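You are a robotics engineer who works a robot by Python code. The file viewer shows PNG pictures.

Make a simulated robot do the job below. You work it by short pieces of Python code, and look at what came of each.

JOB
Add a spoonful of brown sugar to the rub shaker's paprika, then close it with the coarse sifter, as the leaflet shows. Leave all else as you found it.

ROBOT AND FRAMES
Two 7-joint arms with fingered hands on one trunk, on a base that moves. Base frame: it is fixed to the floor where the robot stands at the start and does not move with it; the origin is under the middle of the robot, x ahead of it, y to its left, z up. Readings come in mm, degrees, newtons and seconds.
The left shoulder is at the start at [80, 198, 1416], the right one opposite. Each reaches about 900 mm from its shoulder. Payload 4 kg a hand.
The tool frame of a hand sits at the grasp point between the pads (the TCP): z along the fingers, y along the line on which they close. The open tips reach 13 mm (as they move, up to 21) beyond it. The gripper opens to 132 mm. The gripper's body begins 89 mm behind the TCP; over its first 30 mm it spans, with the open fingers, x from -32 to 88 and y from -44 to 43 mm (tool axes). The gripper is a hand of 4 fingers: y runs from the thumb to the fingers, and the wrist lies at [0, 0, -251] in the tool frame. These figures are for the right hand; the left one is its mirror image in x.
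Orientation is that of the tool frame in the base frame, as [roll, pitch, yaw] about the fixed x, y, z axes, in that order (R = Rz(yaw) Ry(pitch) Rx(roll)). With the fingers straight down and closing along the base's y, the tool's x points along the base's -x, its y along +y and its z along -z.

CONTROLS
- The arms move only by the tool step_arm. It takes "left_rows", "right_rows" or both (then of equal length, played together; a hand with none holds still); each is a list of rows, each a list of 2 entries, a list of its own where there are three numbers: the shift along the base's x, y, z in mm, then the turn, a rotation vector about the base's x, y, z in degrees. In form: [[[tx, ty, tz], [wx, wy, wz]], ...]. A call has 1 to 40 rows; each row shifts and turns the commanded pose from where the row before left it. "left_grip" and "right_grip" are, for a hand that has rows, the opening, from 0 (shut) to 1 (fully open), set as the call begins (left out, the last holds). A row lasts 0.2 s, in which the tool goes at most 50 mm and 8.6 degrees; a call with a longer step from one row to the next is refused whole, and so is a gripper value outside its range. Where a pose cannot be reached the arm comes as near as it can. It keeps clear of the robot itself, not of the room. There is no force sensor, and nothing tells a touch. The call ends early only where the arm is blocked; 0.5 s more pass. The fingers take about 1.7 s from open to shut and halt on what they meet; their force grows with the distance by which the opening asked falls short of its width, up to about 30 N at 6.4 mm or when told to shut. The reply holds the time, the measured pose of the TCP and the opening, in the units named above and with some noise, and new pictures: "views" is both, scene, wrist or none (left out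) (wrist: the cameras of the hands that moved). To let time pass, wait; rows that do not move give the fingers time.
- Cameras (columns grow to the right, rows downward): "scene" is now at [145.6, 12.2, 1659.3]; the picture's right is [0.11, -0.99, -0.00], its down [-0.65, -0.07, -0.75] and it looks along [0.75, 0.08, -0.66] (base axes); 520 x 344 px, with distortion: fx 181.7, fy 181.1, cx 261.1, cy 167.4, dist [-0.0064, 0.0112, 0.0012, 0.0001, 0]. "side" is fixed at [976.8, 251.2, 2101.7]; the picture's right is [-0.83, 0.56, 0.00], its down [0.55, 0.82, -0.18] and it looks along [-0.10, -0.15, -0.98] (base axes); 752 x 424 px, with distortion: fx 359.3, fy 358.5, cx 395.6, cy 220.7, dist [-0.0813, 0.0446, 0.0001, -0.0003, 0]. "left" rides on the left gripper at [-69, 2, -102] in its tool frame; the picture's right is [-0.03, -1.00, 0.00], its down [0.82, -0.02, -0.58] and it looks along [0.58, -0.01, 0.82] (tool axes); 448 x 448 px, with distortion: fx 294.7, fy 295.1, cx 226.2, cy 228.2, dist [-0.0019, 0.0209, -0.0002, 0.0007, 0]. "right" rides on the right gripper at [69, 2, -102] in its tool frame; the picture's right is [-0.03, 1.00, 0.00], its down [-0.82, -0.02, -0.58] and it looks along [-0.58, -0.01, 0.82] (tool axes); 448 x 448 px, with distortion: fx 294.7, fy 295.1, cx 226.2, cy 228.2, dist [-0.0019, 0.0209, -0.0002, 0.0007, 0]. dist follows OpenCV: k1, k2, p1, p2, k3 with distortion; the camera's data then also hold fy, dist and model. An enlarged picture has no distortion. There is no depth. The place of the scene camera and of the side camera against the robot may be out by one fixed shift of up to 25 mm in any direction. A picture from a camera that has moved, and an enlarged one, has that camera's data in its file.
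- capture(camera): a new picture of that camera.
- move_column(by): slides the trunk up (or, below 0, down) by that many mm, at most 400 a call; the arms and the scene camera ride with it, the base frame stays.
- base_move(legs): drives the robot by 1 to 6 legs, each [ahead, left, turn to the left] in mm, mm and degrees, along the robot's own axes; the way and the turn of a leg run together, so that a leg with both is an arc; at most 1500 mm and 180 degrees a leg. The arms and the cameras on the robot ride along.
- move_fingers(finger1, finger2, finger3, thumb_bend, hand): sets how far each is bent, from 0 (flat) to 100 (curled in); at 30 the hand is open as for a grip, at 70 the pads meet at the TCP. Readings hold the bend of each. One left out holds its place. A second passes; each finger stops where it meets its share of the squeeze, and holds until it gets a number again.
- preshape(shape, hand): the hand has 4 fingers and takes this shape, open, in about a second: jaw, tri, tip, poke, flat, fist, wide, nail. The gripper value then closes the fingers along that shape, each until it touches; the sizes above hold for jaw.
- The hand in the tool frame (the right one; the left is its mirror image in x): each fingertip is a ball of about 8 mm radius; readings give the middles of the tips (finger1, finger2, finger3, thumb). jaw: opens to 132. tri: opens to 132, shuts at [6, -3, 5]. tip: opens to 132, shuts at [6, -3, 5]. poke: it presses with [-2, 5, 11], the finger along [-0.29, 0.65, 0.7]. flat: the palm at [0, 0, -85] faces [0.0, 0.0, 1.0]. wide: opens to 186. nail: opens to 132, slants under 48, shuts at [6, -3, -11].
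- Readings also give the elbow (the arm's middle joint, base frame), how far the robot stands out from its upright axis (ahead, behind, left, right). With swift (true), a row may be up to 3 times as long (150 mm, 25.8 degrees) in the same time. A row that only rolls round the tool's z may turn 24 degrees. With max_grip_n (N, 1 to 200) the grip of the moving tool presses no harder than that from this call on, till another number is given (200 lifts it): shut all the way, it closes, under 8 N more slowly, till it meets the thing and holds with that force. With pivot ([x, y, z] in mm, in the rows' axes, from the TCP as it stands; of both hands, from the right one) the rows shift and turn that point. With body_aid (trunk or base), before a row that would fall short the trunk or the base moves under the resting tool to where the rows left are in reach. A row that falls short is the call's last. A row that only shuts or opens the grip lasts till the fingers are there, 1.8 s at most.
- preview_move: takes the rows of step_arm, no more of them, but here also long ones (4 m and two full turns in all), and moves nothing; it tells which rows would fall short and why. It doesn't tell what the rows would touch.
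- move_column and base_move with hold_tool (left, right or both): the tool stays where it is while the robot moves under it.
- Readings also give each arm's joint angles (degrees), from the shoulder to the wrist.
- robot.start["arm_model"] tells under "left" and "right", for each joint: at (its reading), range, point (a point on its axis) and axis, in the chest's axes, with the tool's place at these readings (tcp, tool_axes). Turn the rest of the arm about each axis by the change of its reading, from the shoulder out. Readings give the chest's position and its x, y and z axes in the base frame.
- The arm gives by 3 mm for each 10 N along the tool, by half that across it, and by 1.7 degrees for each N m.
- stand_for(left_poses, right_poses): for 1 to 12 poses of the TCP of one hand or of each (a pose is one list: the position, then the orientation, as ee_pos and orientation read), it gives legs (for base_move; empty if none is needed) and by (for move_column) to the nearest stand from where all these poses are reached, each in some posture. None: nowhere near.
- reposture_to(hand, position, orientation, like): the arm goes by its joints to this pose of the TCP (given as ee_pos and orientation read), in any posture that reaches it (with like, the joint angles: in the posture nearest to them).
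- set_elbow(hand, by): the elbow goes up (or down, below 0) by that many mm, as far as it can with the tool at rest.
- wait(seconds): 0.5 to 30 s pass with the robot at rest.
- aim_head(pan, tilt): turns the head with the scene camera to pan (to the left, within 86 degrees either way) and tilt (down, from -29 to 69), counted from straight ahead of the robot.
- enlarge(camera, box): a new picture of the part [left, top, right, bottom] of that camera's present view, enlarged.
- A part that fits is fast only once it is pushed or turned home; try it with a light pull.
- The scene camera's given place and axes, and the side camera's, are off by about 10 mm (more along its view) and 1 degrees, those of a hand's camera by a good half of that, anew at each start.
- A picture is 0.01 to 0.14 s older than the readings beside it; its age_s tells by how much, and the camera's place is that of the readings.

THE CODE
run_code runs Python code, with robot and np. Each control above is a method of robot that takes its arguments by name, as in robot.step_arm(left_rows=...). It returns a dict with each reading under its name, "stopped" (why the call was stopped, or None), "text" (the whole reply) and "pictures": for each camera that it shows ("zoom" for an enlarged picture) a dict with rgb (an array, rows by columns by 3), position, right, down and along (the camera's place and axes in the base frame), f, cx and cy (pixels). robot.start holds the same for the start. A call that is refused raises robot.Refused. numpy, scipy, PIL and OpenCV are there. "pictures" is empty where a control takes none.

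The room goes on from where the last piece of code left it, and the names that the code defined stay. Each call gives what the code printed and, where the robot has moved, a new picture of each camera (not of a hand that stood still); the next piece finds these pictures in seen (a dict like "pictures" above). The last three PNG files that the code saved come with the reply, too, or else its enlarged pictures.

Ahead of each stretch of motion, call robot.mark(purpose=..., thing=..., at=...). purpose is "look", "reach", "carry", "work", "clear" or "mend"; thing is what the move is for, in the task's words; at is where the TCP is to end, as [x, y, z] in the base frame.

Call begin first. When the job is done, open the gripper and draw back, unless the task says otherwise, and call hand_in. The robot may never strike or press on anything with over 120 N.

Request:
begin()

```text
The code runs in /workdir/runs/start0.
t: 0.0
left_ee_pos: [365.0, 133.9, 1002.0]
left_orientation: [179.9, 0.1, 180.0]
left_gripper_width: 131.7
left_shape: jaw
left_bend: [30.0, 30.0, 30.0, 30.0]
left_fingertips: [[-17.9, 73.5, 5.1], [18.1, 73.8, 5.0], [18.5, -73.4, 5.0], [-17.6, -73.6, 4.3]]
left_joint angles: [-12.6, -45.7, 75.5, 82.5, 120.5, 147.2, -136.9]
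left_elbow: [73.1, 200.4, 1170.6]
right_ee_pos: [384.8, -250.7, 1002.7]
right_orientation: [-180.0, -0.1, 179.9]
right_gripper_width: 131.9
right_shape: jaw
right_bend: [30.0, 30.0, 30.0, 30.0]
right_fingertips: [[17.7, 74.1, 5.5], [-17.9, 74.7, 5.7], [-17.3, -73.8, 5.5], [17.9, -74.2, 4.8]]
right_joint angles: [9.9, -39.1, 71.5, 81.5, 117.5, 150.8, 17.6]
right_elbow: [94.0, -198.7, 1163.2]
trunk travel left (down, up): [-825.0, 15.0]
robot x, y, heading: [1.7, -1.7, 0.2]
stands out: [459.0, 275.0, 288.0, 334.0]
chest position: [0.4, -0.7, 1415.6]
chest axes: [[1.0, 0.0, -0.001], [0.0, 1.0, 0.0002], [0.001, -0.0002, 1.0]]
head pan, tilt: [6.3, 41.0]
at 0 s; pictures: scene, right, left, side
```

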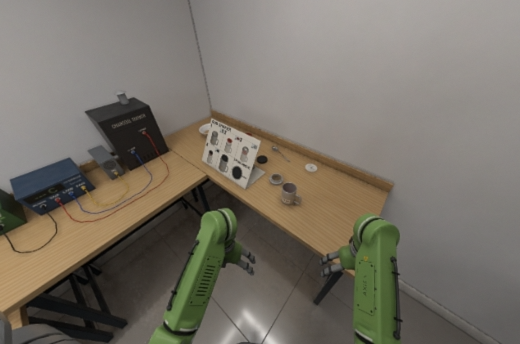

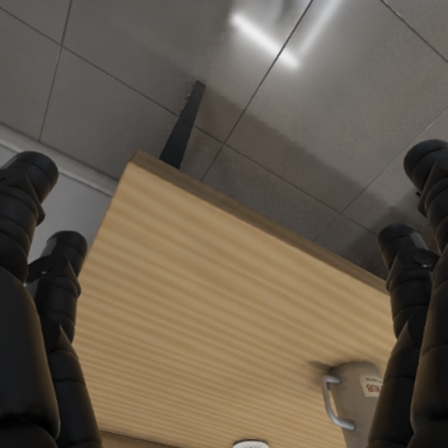

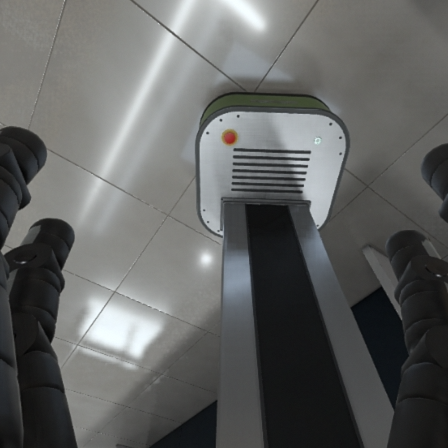

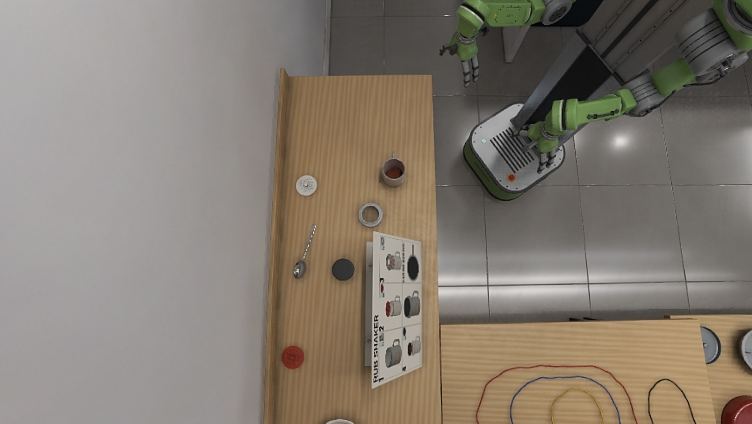

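```python
import numpy as np, cv2
from PIL import Image
def save(p,name,scale=1):
    im=Image.fromarray(p['rgb'].astype(np.uint8))
    if scale!=1: im=im.resize((int(im.width*scale),int(im.height*scale)),Image.LANCZOS)
    im.save(name)
r=robot.enlarge(camera='scene',box=[195,110,275,195]); z1=r['pictures']['zoom']; save(z1,'a.png')
r=robot.enlarge(camera='scene',box=[245,135,330,215]); z2=r['pictures']['zoom']; save(z2,'b.png')
r=robot.enlarge(camera='side',box=[340,225,460,395]); z3=r['pictures']['zoom']; save(z3,'c.png')
print({k:(v if k!='rgb' else v.shape) for k,v in z1.items()})
print(robot.start.keys())
print(robot.start['arm_model'])
print({k:{kk:vv for kk,vv in v.items() if kk!='rgb'} for k,v in robot.start['pictures'].items()})
```

```text
{'position': array([ 145.6,   12.2, 1659.3]), 'right': array([ 1.097e-01, -9.940e-01, -3.000e-04]), 'down': array([-0.6524, -0.0718, -0.7545]), 'along': array([ 0.7499,  0.0829, -0.6563]), 'f': 737.1, 'cx': 366.1, 'cy': 234.1, 'age_s': 0.021, 'rgb': (347, 520, 3)}
dict_keys(['stopped', 'text', 't', 'left_ee_pos', 'left_orientation', 'left_gripper_width', 'left_shape', 'left_bend', 'left_fingertips', 'left_joint angles', 'left_elbow', 'right_ee_pos', 'right_orientation', 'right_gripper_width', 'right_shape', 'right_bend', 'right_fingertips', 'right_joint angles', 'right_elbow', 'trunk travel left (down, up)', 'robot x, y, heading', 'stands out', 'chest position', 'chest axes', 'head pan, tilt', 'pictures', 'arm_model'])
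{'left': {'at': [-12.62, -45.66, 75.54, 82.46, 120.49, 147.19, -136.89], 'range': [[-107.0, 107.0], [-66.0, 124.0], [-26.0, 95.0], [2.0, 147.0], [-164.0, 164.0], [-164.0, 164.0], [-172.0, 172.0]], 'point': [[78.5, 197.8, 100.2], [78.6, 197.8, 0.2], [-38.5, 224.0, -117.3], [73.8, 198.9, -244.9], [175.3, 176.1, -240.9], [362.4, 134.2, -161.9], [362.5, 134.2, -231.9]], 'axis': [[-0.001, 0.0002, 1.0], [-0.2185, -0.9758, 0.0], [-0.2185, -0.9758, 0.0], [-0.2185, -0.9758, 0.0], [-0.9022, 0.202, -0.3812], [-0.6328, 0.5919, 0.4992], [-0.0012, 0.0003, 1.0]], 'slides': [False, False, False, False, False, False, False], 'tcp': [362.7, 134.2, -413.2], 'tool_axes': [[-1.0, -0.0001, -0.0012], [-0.0001, 1.0, -0.0003], [0.0012, -0.0003, -1.0]]}, 'right': {'at': [9.94, -39.13, 71.53, 81.46, 117.52, 150.78, 17.58], 'range': [[-107.0, 107.0], [-66.0, 124.0], [-26.0, 95.0], [2.0, 147.0], [-164.0, 164.0], [-164.0, 164.0], [-172.0, 172.0]], 'point': [[78.5, -197.3, 100.3], [78.6, -197.3, 0.2], [-25.7, -179.0, -130.1], [93.0, -199.8, -252.5], [195.3, -217.8, -245.9], [382.2, -250.5, -161.8], [382.2, -250.5, -231.8]], 'axis': [[0.001, -0.0002, -1.0], [-0.1727, -0.985, 0.0], [-0.1727, -0.985, 0.0], [-0.1727, -0.985, 0.0], [0.9005, -0.1579, 0.4053], [0.826, 0.2614, -0.4993], [0.0011, -0.0002, -1.0]], 'slides': [False, False, False, False, False, False, False], 'tcp': [382.4, -250.6, -413.1], 'tool_axes': [[-1.0, 0.0, -0.0011], [0.0, 1.0, -0.0002], [0.0011, -0.0002, -1.0]]}}
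{'scene': {'position': array([ 145.6,   12.2, 1659.3]), 'right': array([ 1.097e-01, -9.940e-01, -3.000e-04]), 'down': array([-0.6524, -0.0718, -0.7545]), 'along': array([ 0.7499,  0.0829, -0.6563]), 'f': 181.7, 'cx': 261.1, 'cy': 167.4, 'fy': 181.1, 'dist': array([-0.0064,  0.0112,  0.0012,  0.0001,  0.    ]), 'model': 'radial', 'age_s': 0.021}, 'right': {'position': array([ 315.7, -248. , 1102.6]), 'right': array([2.520e-02, 9.997e-01, 9.000e-04]), 'down': array([ 0.8159, -0.0212,  0.5779]), 'along': array([ 0.5777, -0.0138, -0.8161]), 'f': 294.7, 'cx': 226.2, 'cy': 228.2, 'fy': 295.1, 'dist': array([-0.0019,  0.0209, -0.0002,  0.0007,  0.    ]), 'model': 'radial', 'age_s': 0.047}, 'left': {'position': array([ 433.5,  135.4, 1103.4]), 'right': array([ 0.0257, -0.9997, -0.    ]), 'down': array([-0.8155, -0.021 ,  0.5783]), 'along': array([-0.5781, -0.0148, -0.8158]), 'f': 294.7, 'cx': 226.2, 'cy': 228.2, 'fy': 295.1, 'dist': array([-0.0019,  0.0209, -0.0002,  0.0007,  0.    ]), 'model': 'radial', 'age_s': 0.042}, 'side': {'position': array([ 976.8,  251.2, 2101.7]), 'right': array([-0.8293,  0.5589,  0.    ]), 'down': array([ 0.5496,  0.8155, -0.1818]), 'along': array([-0.1016, -0.1507, -0.9833]), 'f': 359.3, 'cx': 395.6, 'cy': 220.7, 'fy': 358.5, 'dist': array([-0.0813,  0.0446,  0.0001, -0.0003,  0.    ]), 'model': 'radial', 'age_s': 0.082}}
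at 0 s; pictures: a.png, b.png, c.png
```

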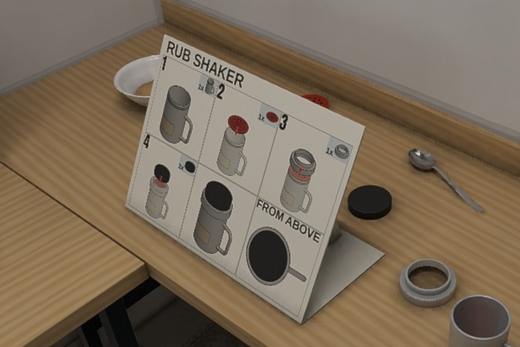

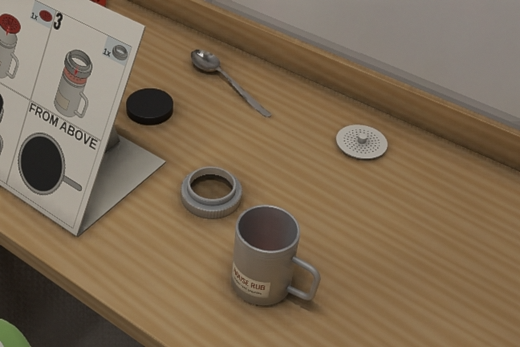

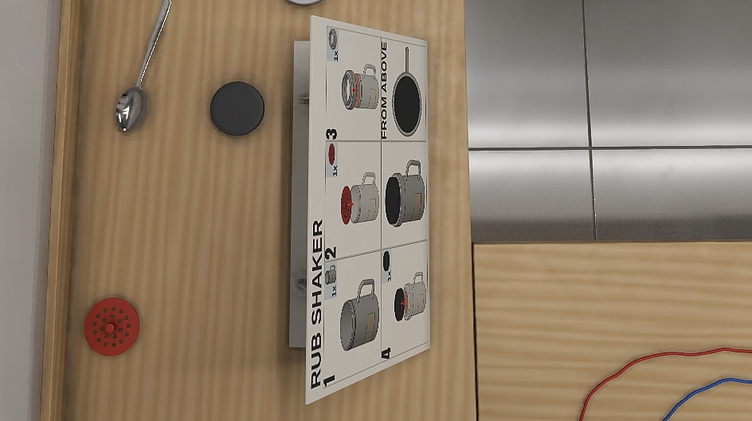

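```python
r=robot.enlarge(camera='scene',box=[200,118,240,158]); save(r['pictures']['zoom'],'a.png',2)
r=robot.enlarge(camera='scene',box=[220,125,265,165]); save(r['pictures']['zoom'],'b.png',2)
r=robot.enlarge(camera='scene',box=[200,145,255,190]); save(r['pictures']['zoom'],'c.png',2)
```

```text
at 0 s; pictures: a.png, b.png, c.png
```

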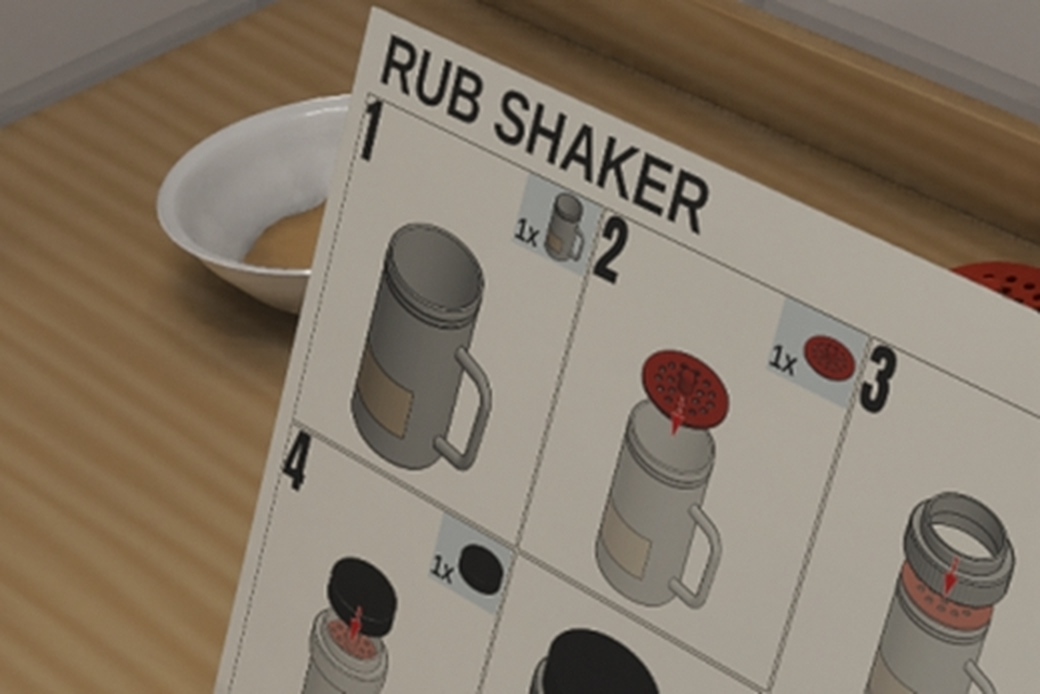

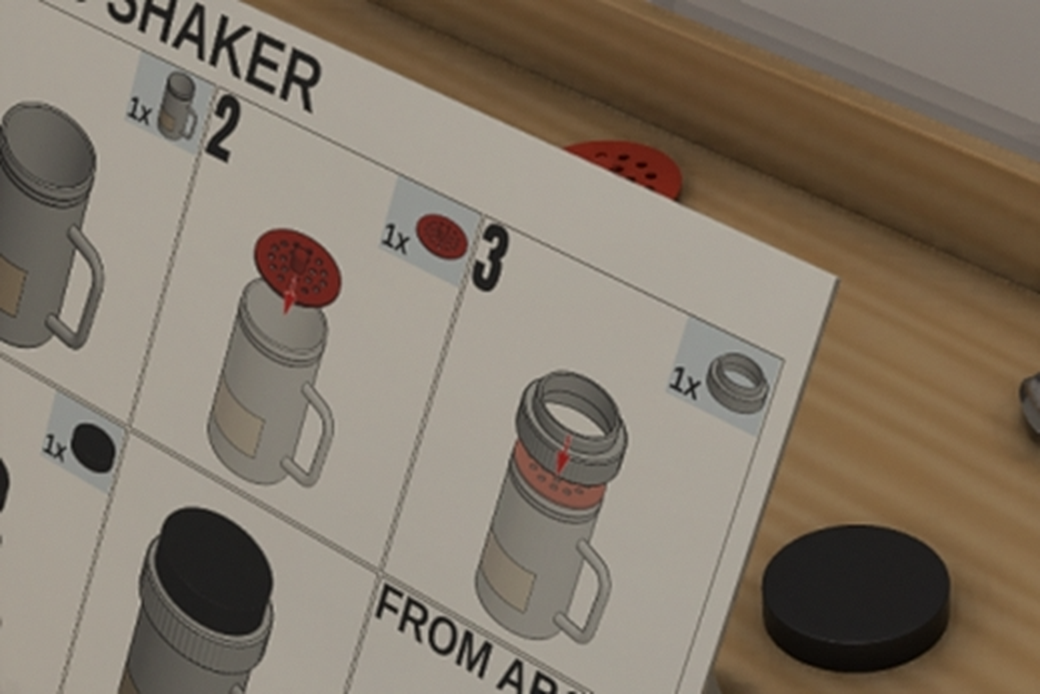

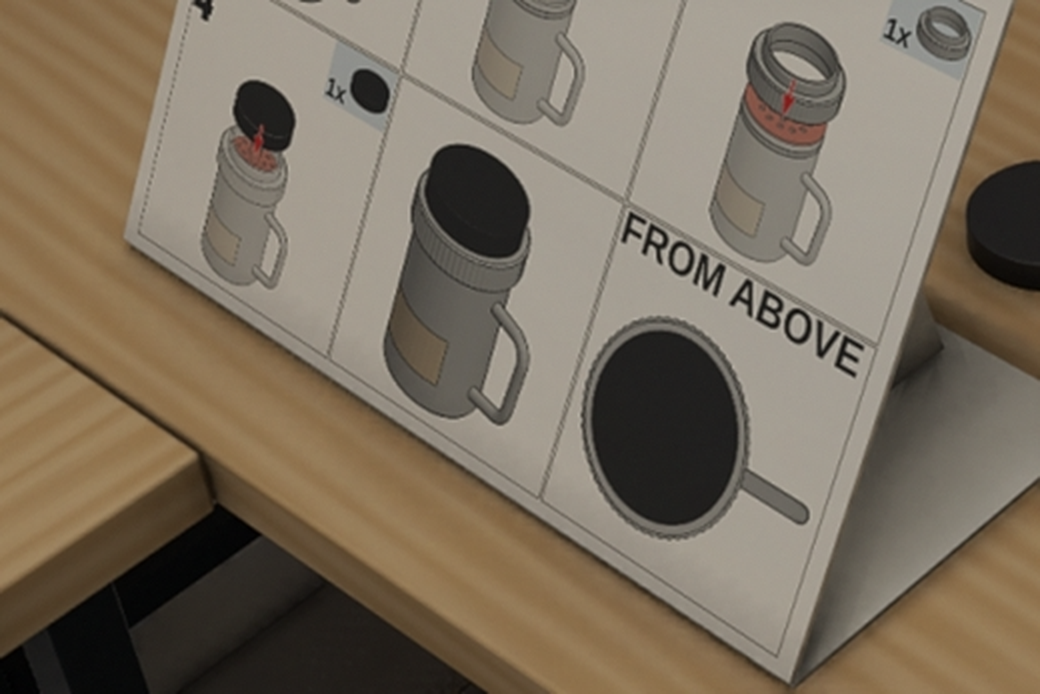

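```python
r=robot.enlarge(camera='side',box=[350,145,430,235]); save(r['pictures']['zoom'],'a.png',1.5)
r=robot.enlarge(camera='side',box=[275,165,365,290]); save(r['pictures']['zoom'],'b.png',1.5)
r=robot.enlarge(camera='side',box=[265,335,385,424]); save(r['pictures']['zoom'],'c.png',1.5)
```

```text
at 0 s; pictures: a.png, b.png, c.png
```

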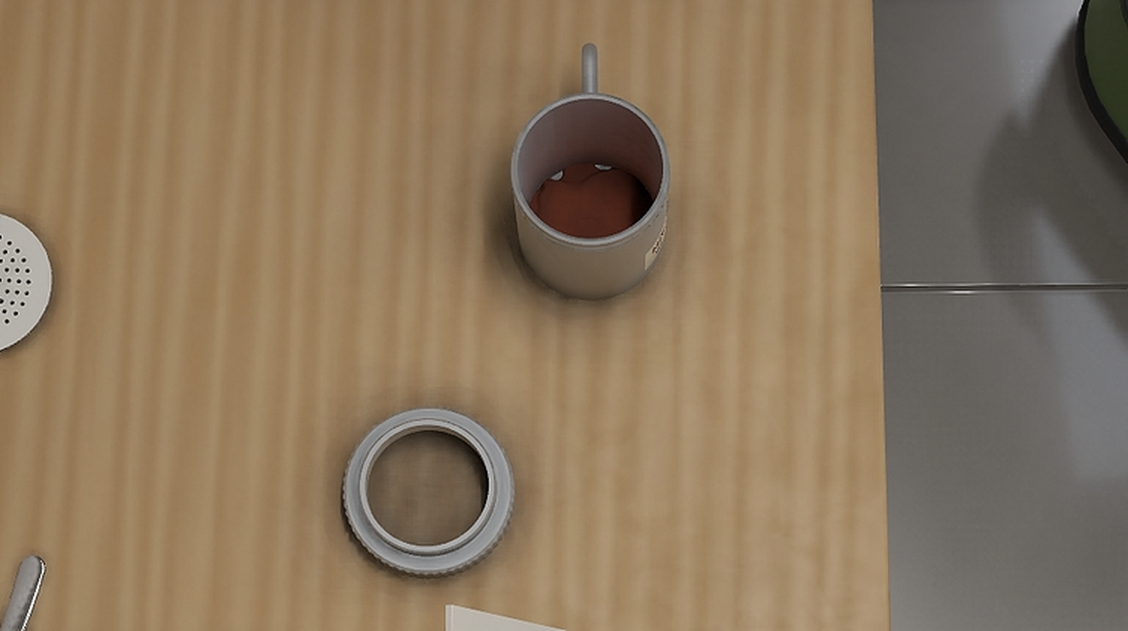

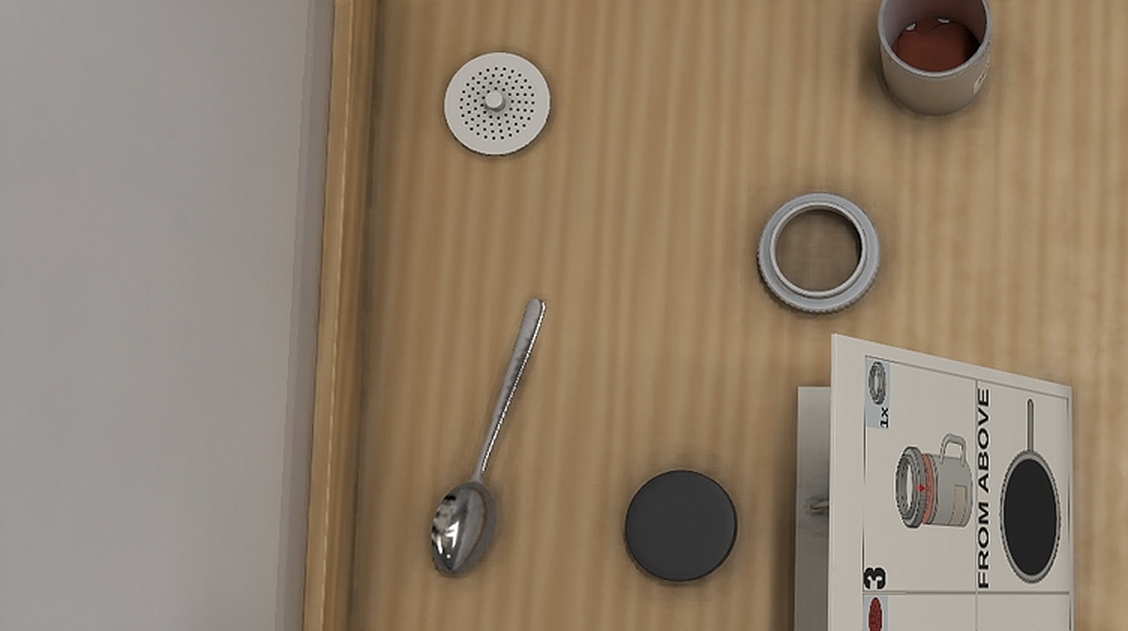

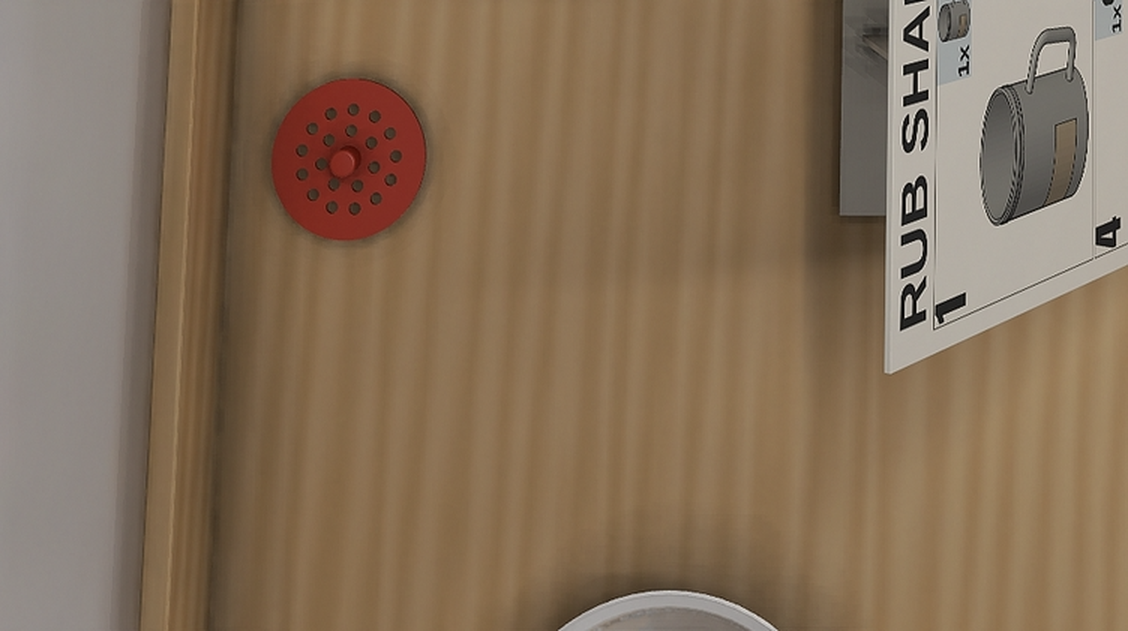

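```python
def ray(p,u,v):
    if 'dist' in p and p['dist'] is not None:
        K=np.array([[p['f'],0,p['cx']],[0,p.get('fy',p['f']),p['cy']],[0,0,1]])
        x,y=cv2.undistortPoints(np.array([[[u,v]]],float),K,np.array(p['dist'],float))[0,0]
    else:
        x=(u-p['cx'])/p['f']; y=(v-p['cy'])/p.get('fy',p['f'])
    d=np.array(p['along'])+x*np.array(p['right'])+y*np.array(p['down'])
    return np.array(p['position'],float), d/np.linalg.norm(d)
def onz(p,u,v,z):
    o,d=ray(p,u,v); return o+d*(z-o[2])/d[2]
def tri(*obs):
    A=np.zeros((3,3));b=np.zeros(3);R=[]
    for p,u,v in obs:
        o,d=ray(p,u,v);M=np.eye(3)-np.outer(d,d);A+=M;b+=M@o;R.append((o,M))
    X=np.linalg.solve(A,b)
    return X,[round(float(np.linalg.norm(M@(X-o))),1) for o,M in R]
def proj(p,X):
    X=np.atleast_2d(X)-p['position']
    x=X@p['right']/(X@p['along']); y=X@p['down']/(X@p['along'])
    if 'dist' in p and p['dist'] is not None:
        k1,k2,p1,p2,k3=p['dist']; r2=x*x+y*y; s=1+k1*r2+k2*r2*r2+k3*r2**3
        x,y=x*s+2*p1*x*y+p2*(r2+2*x*x), y*s+p1*(r2+2*y*y)+2*p2*x*y
    return np.stack([p['cx']+p['f']*x,p['cy']+p.get('fy',p['f'])*y],-1)
np.set_printoptions(precision=1,suppress=True)
S0=robot.start['pictures']['scene'];D0=robot.start['pictures']['side']
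zs=robot.enlarge(camera='scene',box=[245,135,330,215])['pictures']['zoom']
za=robot.enlarge(camera='side',box=[350,145,430,235])['pictures']['zoom']
zb=robot.enlarge(camera='side',box=[275,165,365,290])['pictures']['zoom']
zc=robot.enlarge(camera='side',box=[265,335,385,424])['pictures']['zoom']
print('white knob',tri((zs,362,138),(zb,494/1.5,99/1.5)))
print('cap top',tri((zs,149.5,101),(zb,680/1.5,526/1.5)))
print('ring top',tri((zs,211,183),(za,427/1.5,487/1.5)))
print('shaker top',tri((zs,267,228),(za,590/1.5,169/1.5)))
print('spoon end',tri((zs,269,115),(zb,537/1.5,300/1.5)))
print('spoon tip',tri((zs,192,52),(zb,445/1.5,575/1.5)))
print('table corner',tri((S0,382,215),(D0,293,76)), tri((S0,356,277),(D0,432,75)))
print('board top right',tri((zs,144,27),(zb,833/1.5,335/1.5)))
print('board bot right',tri((zs,78,235),(zb,1073/1.5,386/1.5)))
save(S0,'a.png',2.5);save(D0,'b.png',2)
r=robot.enlarge(camera='scene',box=[150,80,260,150]); save(r['pictures']['zoom'],'c.png',2)
```

```text
white knob (array([1039.4, -207.7,  912.8]), [2.0, 2.0])
cap top (array([1089.5,  109.4,  914.6]), [1.2, 1.2])
ring top (array([912.7,   6.6, 920.9]), [1.7, 1.7])
shaker top (array([771.6, -61.1, 992.4]), [2.4, 2.4])
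spoon end (array([1089.4,  -74.3,  903.5]), [1.7, 1.7])
spoon tip (array([1234.6,   51.6,  910.8]), [3.1, 3.1])
table corner (array([ 850.4, -662.7,  757.5]), [36.7, 36.7]) (array([ 429.2, -316.7,  897.5]), [0.9, 0.9])
board top right (array([ 943.5,   98.9, 1143.1]), [3.5, 3.5])
board bot right (array([820.3, 175.4, 897.6]), [0.1, 0.1])
at 0 s; pictures: a.png, b.png, c.png
```

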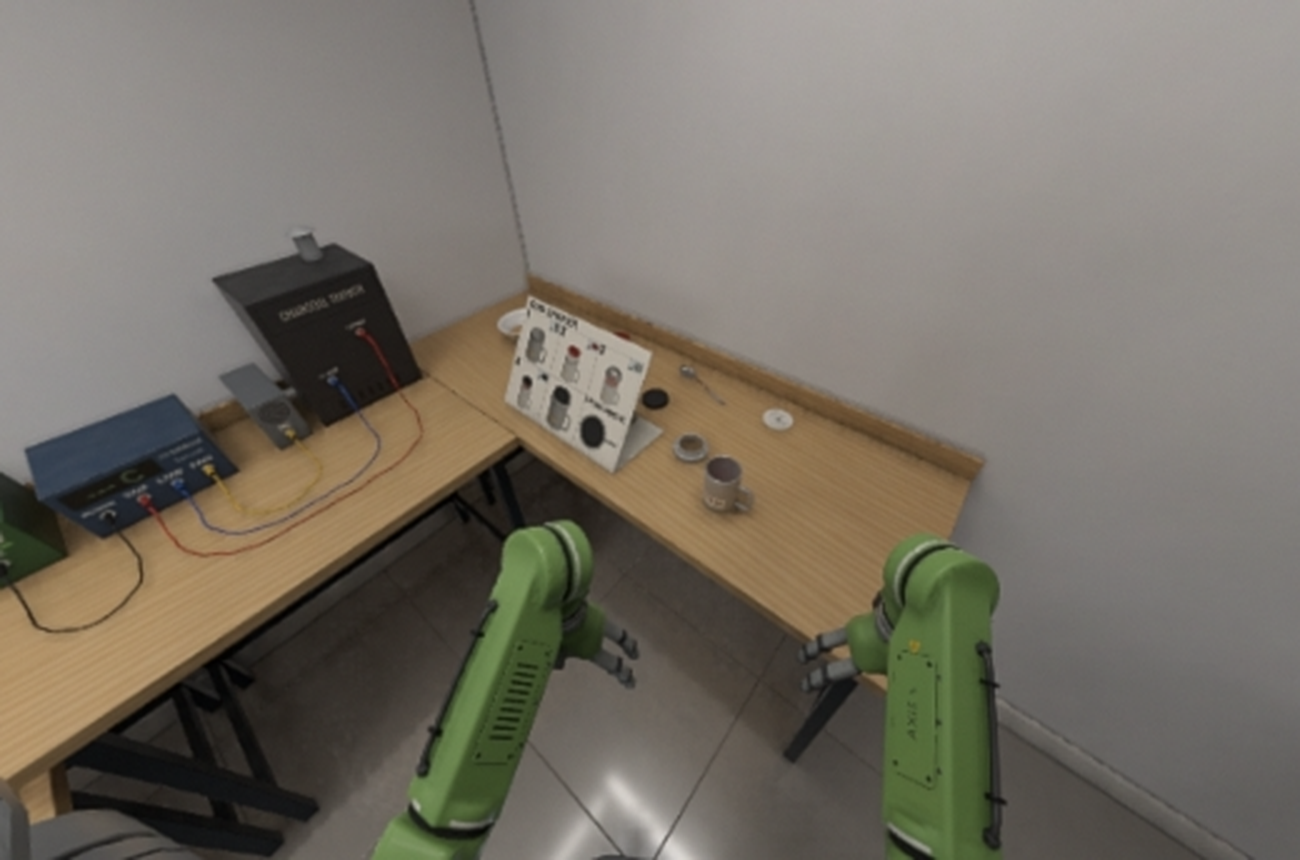

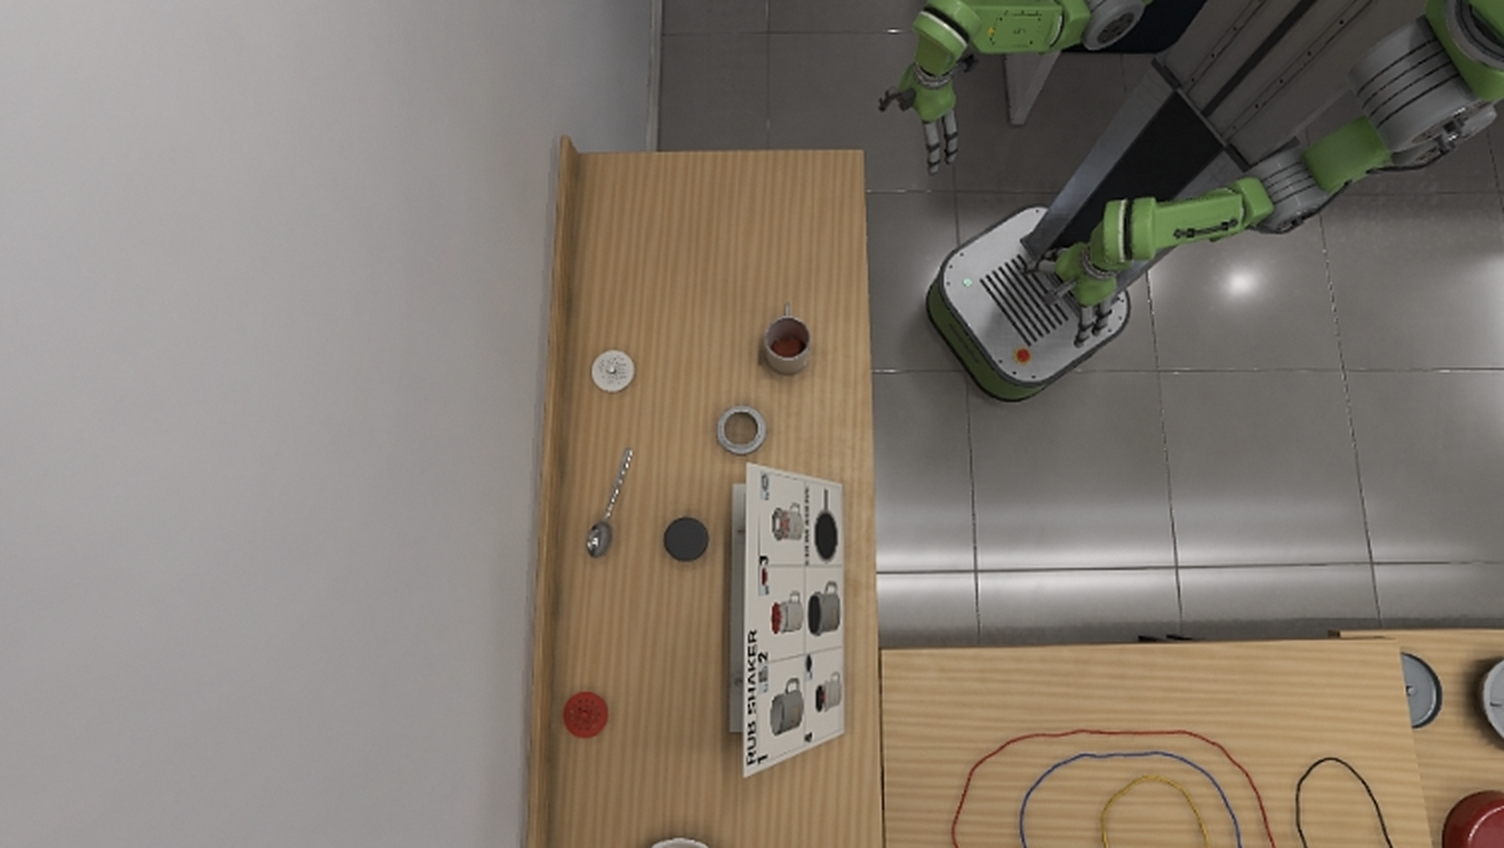

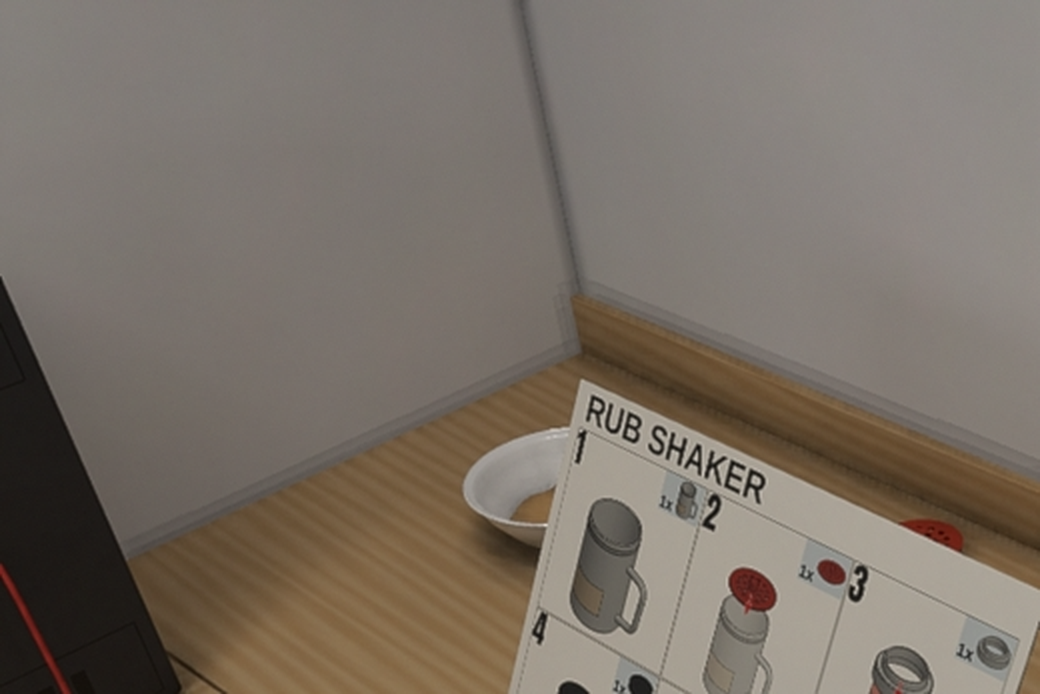

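```python
ZT=897
a=onz(D0,432,75,ZT); b=onz(D0,442,423,ZT)
print(a,b,np.degrees(np.arctan2(*(b-a)[1::-1])))
for n,(u,v,z) in dict(back1=(291,77,ZT),back2=(275,420,ZT),t2corner=(441,325,ZT),t2far=(699,319,ZT),red=(293,357.5,ZT),bowlrim=(340,419.5,ZT+55),btl=(372,388,1143),btr=(373.5,231.5,1143),bbl=(422,367,ZT),bbr=(421.5,241.5,ZT),standback=(365,365,ZT)).items():
    print(n,onz(D0,u,v,z))
e=(b-a)/np.linalg.norm(b-a)
TH=np.degrees(np.arctan2(e[1],e[0]))-90
print(TH)
def Rz(d):
    c,s=np.cos(np.radians(d)),np.sin(np.radians(d)); return np.array([[c,-s,0],[s,c,0],[0,0,1]])
RT=Rz(TH)
def toT(X): return RT.T@np.array(X,float)
def frT(X): return RT@np.array(X,float)
zb2=robot.enlarge(camera='scene',box=[150,80,260,150])['pictures']['zoom']
pts=dict(corner=a,shaker=[771.6,-61.1,992],ring=[912.7,6.6,921],cap=[1089.5,109.4,914],white=[1039.4,-207.7,912],spoonend=[1089.4,-74.3,903],spoontip=[1234.6,51.6,910],
 red=onz(D0,293,357.5,ZT),bowlrim=onz(D0,340,419.5,ZT+55),btl=onz(D0,372,388,1143),btr=[943.5,98.9,1143],bbr=[820.3,175.4,897],bbl=onz(D0,422,367,ZT),back1=onz(D0,291,77,ZT),back2=onz(D0,275,420,ZT),t2corner=onz(D0,441,325,ZT),t2far=onz(D0,699,319,ZT),
 wallcorner=onz(zb2,580/2,352/2,ZT),bowlleft=onz(zb2,464/2,492/2,ZT+55),wall2=onz(zb2,130/2,557/2,ZT))
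for k,v in pts.items(): print(k,toT(v))
# rectified map
def rect(p,z,x0,x1,y0,y1,s):
    xs=np.arange(x1,x0,-s); ys=np.arange(y1,y0,-s)
    XX,YY=np.meshgrid(xs,ys,indexing='ij')
    P=np.stack([XX,YY,np.full_like(XX,z)],-1).reshape(-1,3)@RT.T
    uv=proj(p,P).reshape(XX.shape+(2,)).astype(np.float32)
    return cv2.remap(p['rgb'].astype(np.uint8),uv[...,0],uv[...,1],cv2.INTER_CUBIC)
Image.fromarray(rect(D0,ZT,-500.,1300.,-500.,1700.,2.)).save('a.png')
Image.fromarray(rect(D0,0,-900.,1300.,-900.,1700.,2.5)).save('b.png')
```

```text
[ 428.8 -318.   897. ] [1094.3  687.6  897. ] 56.50653324616707
back1 [ 870.6 -608.9  897. ]
back2 [1529.1  386.9  897. ]
t2corner [923.2 436.7 897. ]
t2far [193.8 916.9 897. ]
red [1379.5  255.1  897. ]
bowlrim [1338.1  487.7  952. ]
btl [1169.   429.4 1143. ]
btr [ 943.8   95.6 1143. ]
bbl [1049.5  510.8  897. ]
bbr [819.8 174.8 897. ]
standback [1197.7  403.4  897. ]
-33.493466753832934
corner [533.1 -28.6 897. ]
shaker [677.2 374.8 992. ]
ring [757.5 509.2 921. ]
cap [848.2 692.5 914. ]
white [981.4 400.4 912. ]
spoonend [949.5 539.2 903. ]
spoontip [1001.1  724.3  910. ]
red [1009.7  974.   897. ]
bowlrim [ 846.7 1145.2  952. ]
btl [ 737.9 1003.2 1143. ]
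btr [ 732.3  603.1 1143. ]
bbr [587.3 599.  897. ]
bbl [ 593.3 1005.1  897. ]
back1 [1062.   -27.4  897. ]
back2 [1061.6 1166.5  897. ]
t2corner [528.9 873.7 897. ]
t2far [-344.4  871.5  897. ]
wallcorner [1066.3 1501.8  897. ]
bowlleft [ 770.  1264.1  952. ]
wall2 [ 576.  1479.7  897. ]
at 0 s; pictures: a.png, b.png
```

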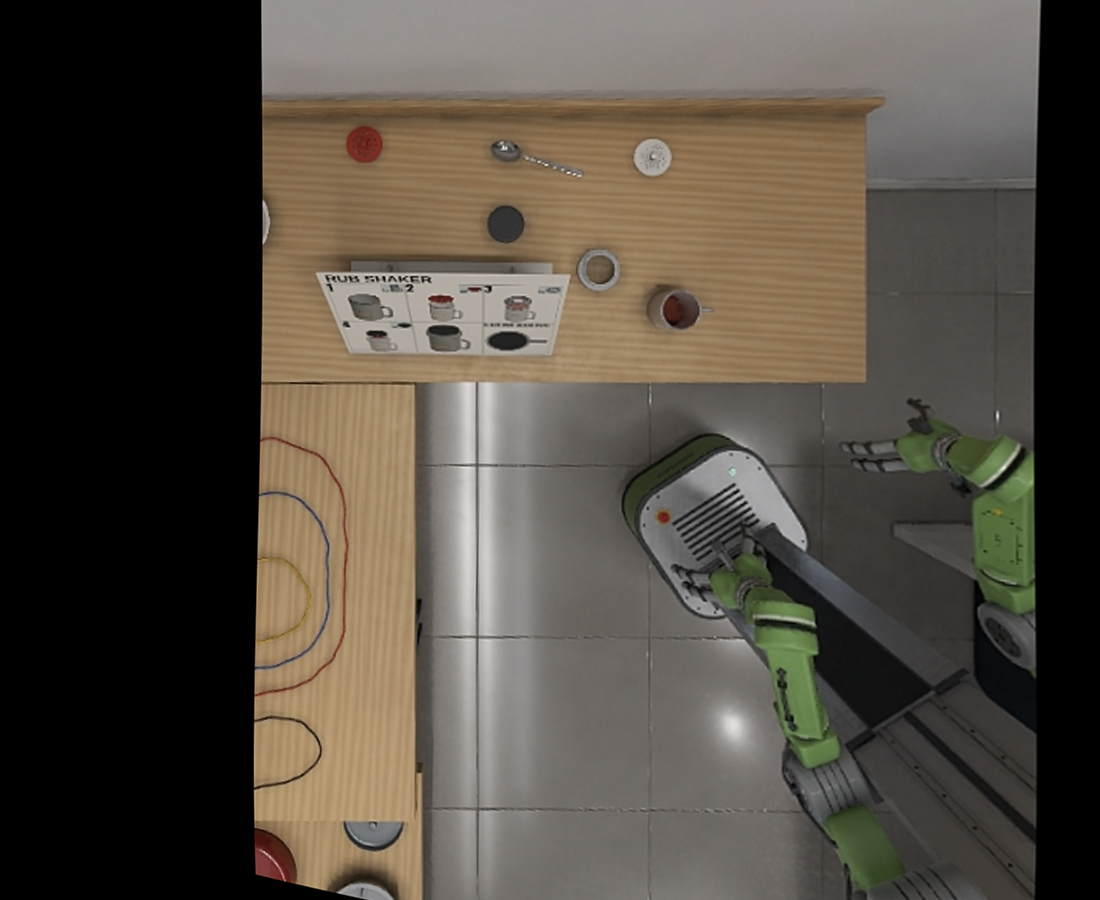

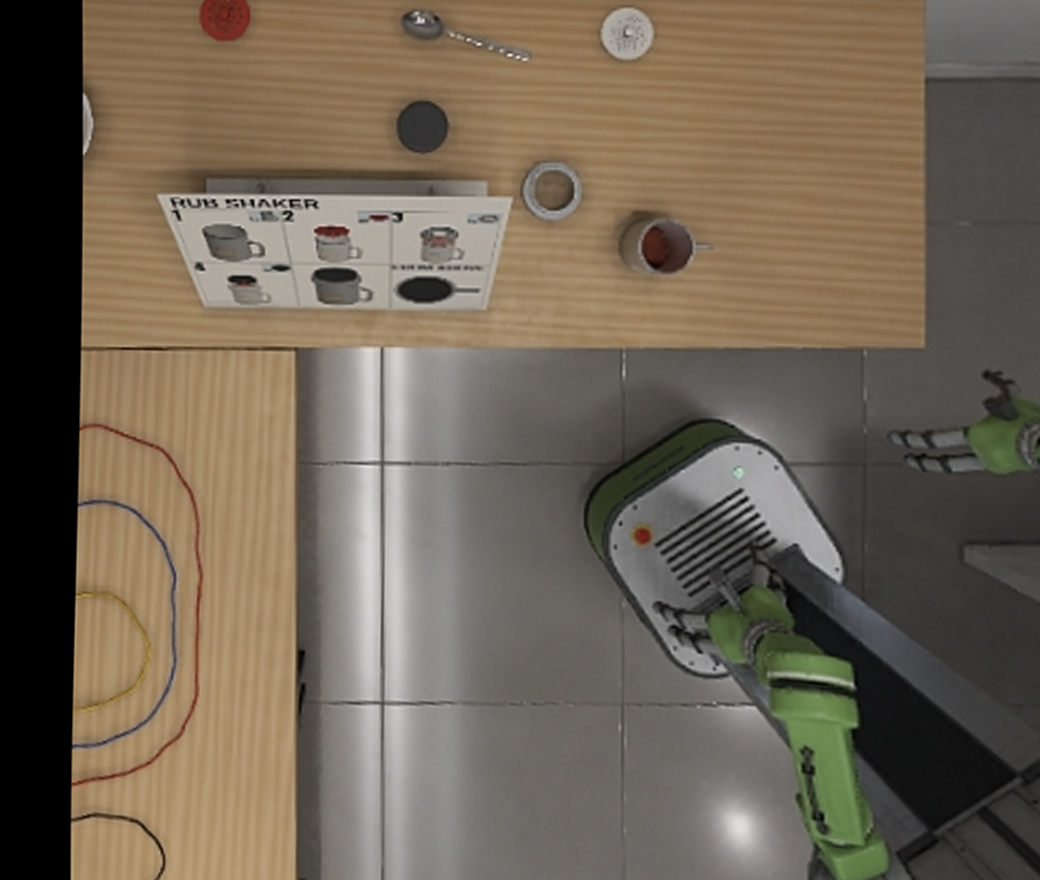

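```python
def gam(p,name,g=0.5,scale=2):
    im=(255*(p['rgb']/255.)**g).astype(np.uint8)
    Image.fromarray(im).resize((int(im.shape[1]*scale),int(im.shape[0]*scale)),Image.LANCZOS).save(name)
zl=robot.enlarge(camera='scene',box=[120,160,270,260])['pictures']['zoom']; gam(zl,'a.png')
zl2=robot.enlarge(camera='scene',box=[0,220,190,344])['pictures']['zoom']; gam(zl2,'b.png')
zl3=robot.enlarge(camera='scene',box=[260,165,310,215])['pictures']['zoom']; gam(zl3,'c.png',0.8)
```

```text
at 0 s; pictures: a.png, b.png, c.png
```

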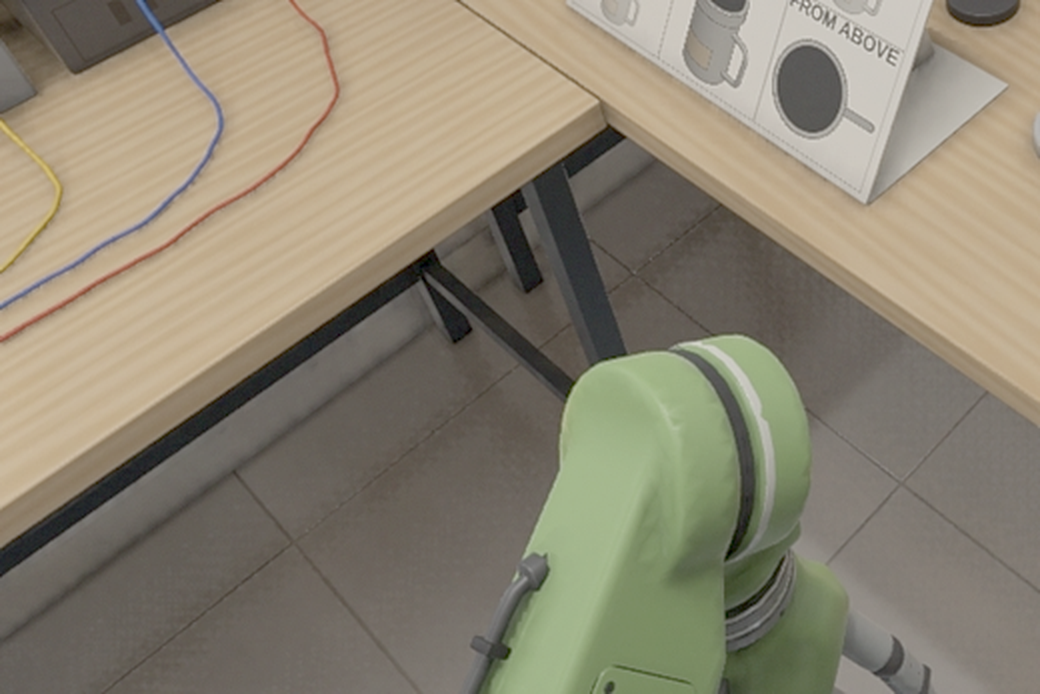

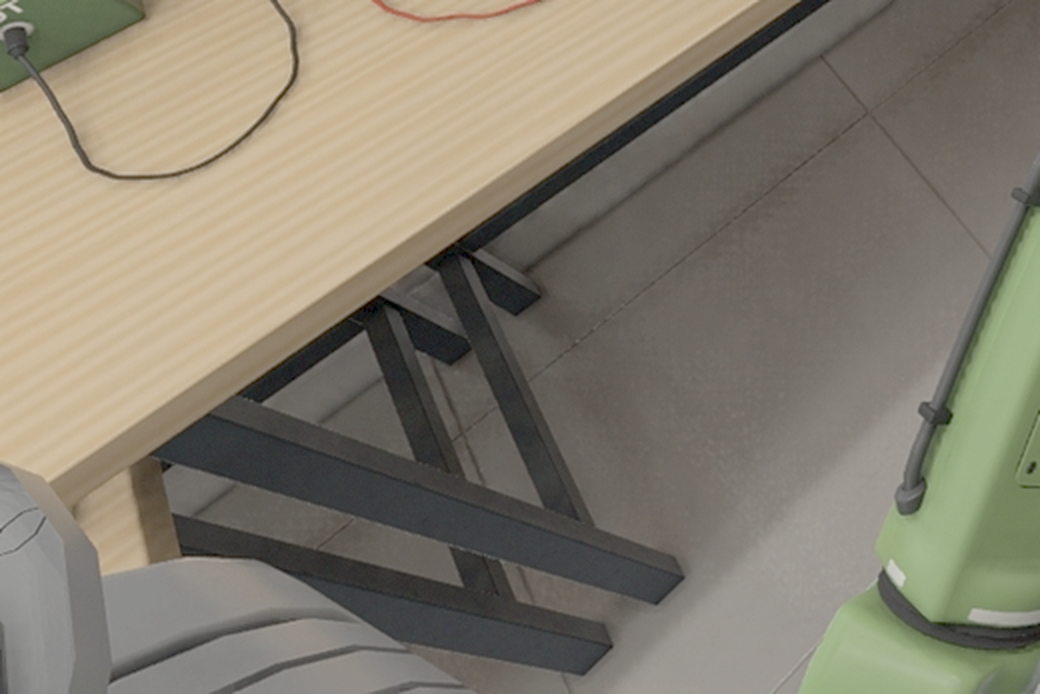

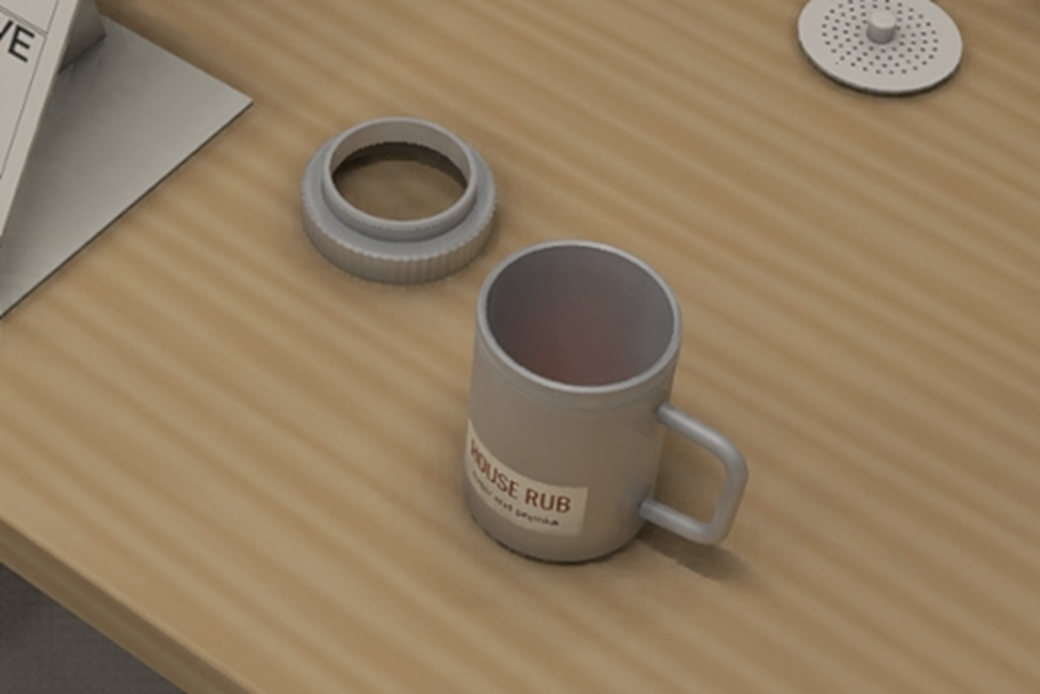

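```python
for n,(p,u,v) in dict(f1=(zl2,683/2,578/2),f2=(zl2,657/2,603/2),f3=(zl2,612/2,645/2),f4=(zl2,540/2,293/2),f5=(zl,457/2,342/2),f6=(zl,530/2,292/2),t1foot=(S0,316,304)).items():
    print(n,toT(onz(p,u,v,0)))
# near leg of table 2: intersect with plane x_T=const
def onTx(p,u,v,x):
    o,d=ray(p,u,v);o=toT(o);d=toT(d);return o+d*(x-o[0])/d[0]
for x in (400,440,470): print(x,onTx(zl,565/2,165/2,x),onTx(zl,625/2,355/2,x))
from scipy.spatial.transform import Rotation as Rot
from scipy.optimize import least_squares
AM=robot.start['arm_model']
def fk(h,q,full=False):
    m=AM[h];R=np.eye(3);t=np.zeros(3);P=[];A=[]
    for i in range(7):
        a=np.array(m['axis'][i]);a=a/np.linalg.norm(a);p=np.array(m['point'][i])
        P.append(R@p+t);A.append(R@a)
        Ri=Rot.from_rotvec(a*np.radians(q[i]-m['at'][i])).as_matrix()
        t=t+R@(p-Ri@p);R=R@Ri
    X=R@np.array(m['tcp'])+t;Rt=R@np.array(m['tool_axes']).T
    return (X,Rt,np.array(P),np.array(A)) if full else (X,Rt)
for h in ('left','right'):
    print(fk(h,[0,0,0,0,0,0,0],True))
    P=np.array(AM[h]['point']);print(np.linalg.norm(np.diff(P,axis=0),axis=1))
L0=robot.start['pictures']['left']
# base outline/column from left hand camera
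for z in (250,300):
  print(z,[onz(L0,u,v,z) for u,v in [(198,140),(348,140),(270,107),(222,200),(310,200)]])
```

```text
f1 [-289.1  965.4   -0. ]
f2 [-319.9  964.9    0. ]
f3 [-370.7  965.2    0. ]
f4 [-289.3 1484.7    0. ]
f5 [ 510.6 1496.9    0. ]
f6 [ 644.3 1491.8    0. ]
t1foot [648.1   3.5   0. ]
400 [ 400.   703.6 1022.4] [400.  701.6 800.8]
440 [440.  789.5 933.2] [440.  787.2 680.5]
470 [470.  854.  866.2] [470.  851.5 590.2]
(array([  79.7,  197.6, -892.1]), array([[ 0.,  1.,  0.],
       [ 1., -0., -0.],
       [-0.,  0., -1.]]), array([[  78.5,  197.8,  100.2],
       [  78.6,  197.8,    0.2],
       [  78.8,  197.7, -167.7],
       [ 115. ,  197.7, -335.7],
       [  79.1,  197.7, -433.5],
       [  79.4,  197.7, -640.8],
       [  79.4,  197.6, -710.8]]), array([[-0. ,  0. ,  1. ],
       [-0. , -1. ,  0. ],
       [-0. , -1. ,  0. ],
       [-0. , -1. ,  0. ],
       [-0. ,  0. ,  1. ],
       [-0. , -0.9,  0.5],
       [-0. ,  0. ,  1. ]]))
[100.  167.9 171.8 104.1 207.4  70. ]
(array([  79.2, -197.5, -892.1]), array([[ 0.,  1.,  0.],
       [ 1., -0., -0.],
       [-0.,  0., -1.]]), array([[  78.5, -197.3,  100.3],
       [  78.6, -197.3,    0.2],
       [  78.7, -197.3, -167.7],
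       [ 114.8, -197.3, -335.6],
       [  78.9, -197.4, -433.3],
       [  79. , -197.5, -640.8],
       [  79.1, -197.4, -710.8]]), array([[ 0. , -0. , -1. ],
       [-0. , -1. ,  0. ],
       [-0. , -1. ,  0. ],
       [-0. , -1. ,  0. ],
       [ 0. , -0. , -1. ],
       [ 0. , -0.9, -0.5],
       [ 0. , -0. , -1. ]]))
[100.1 167.9 171.8 104.1 207.5  70. ]
250 [array([142.7, 210.7, 250. ]), array([ 153.6, -228. ,  250. ]), array([239.3,  10.2, 250. ]), array([-56.9, 136.8, 250. ]), array([ -49.4, -155.5,  250. ])]
300 [array([159.8, 206.3, 300. ]), array([ 170. , -206.7,  300. ]), array([250.7,  17.5, 300. ]), array([-28.2, 136.7, 300. ]), array([ -21.1, -138.4,  300. ])]
at 0 s; pictures: none, as the robot has not moved
```

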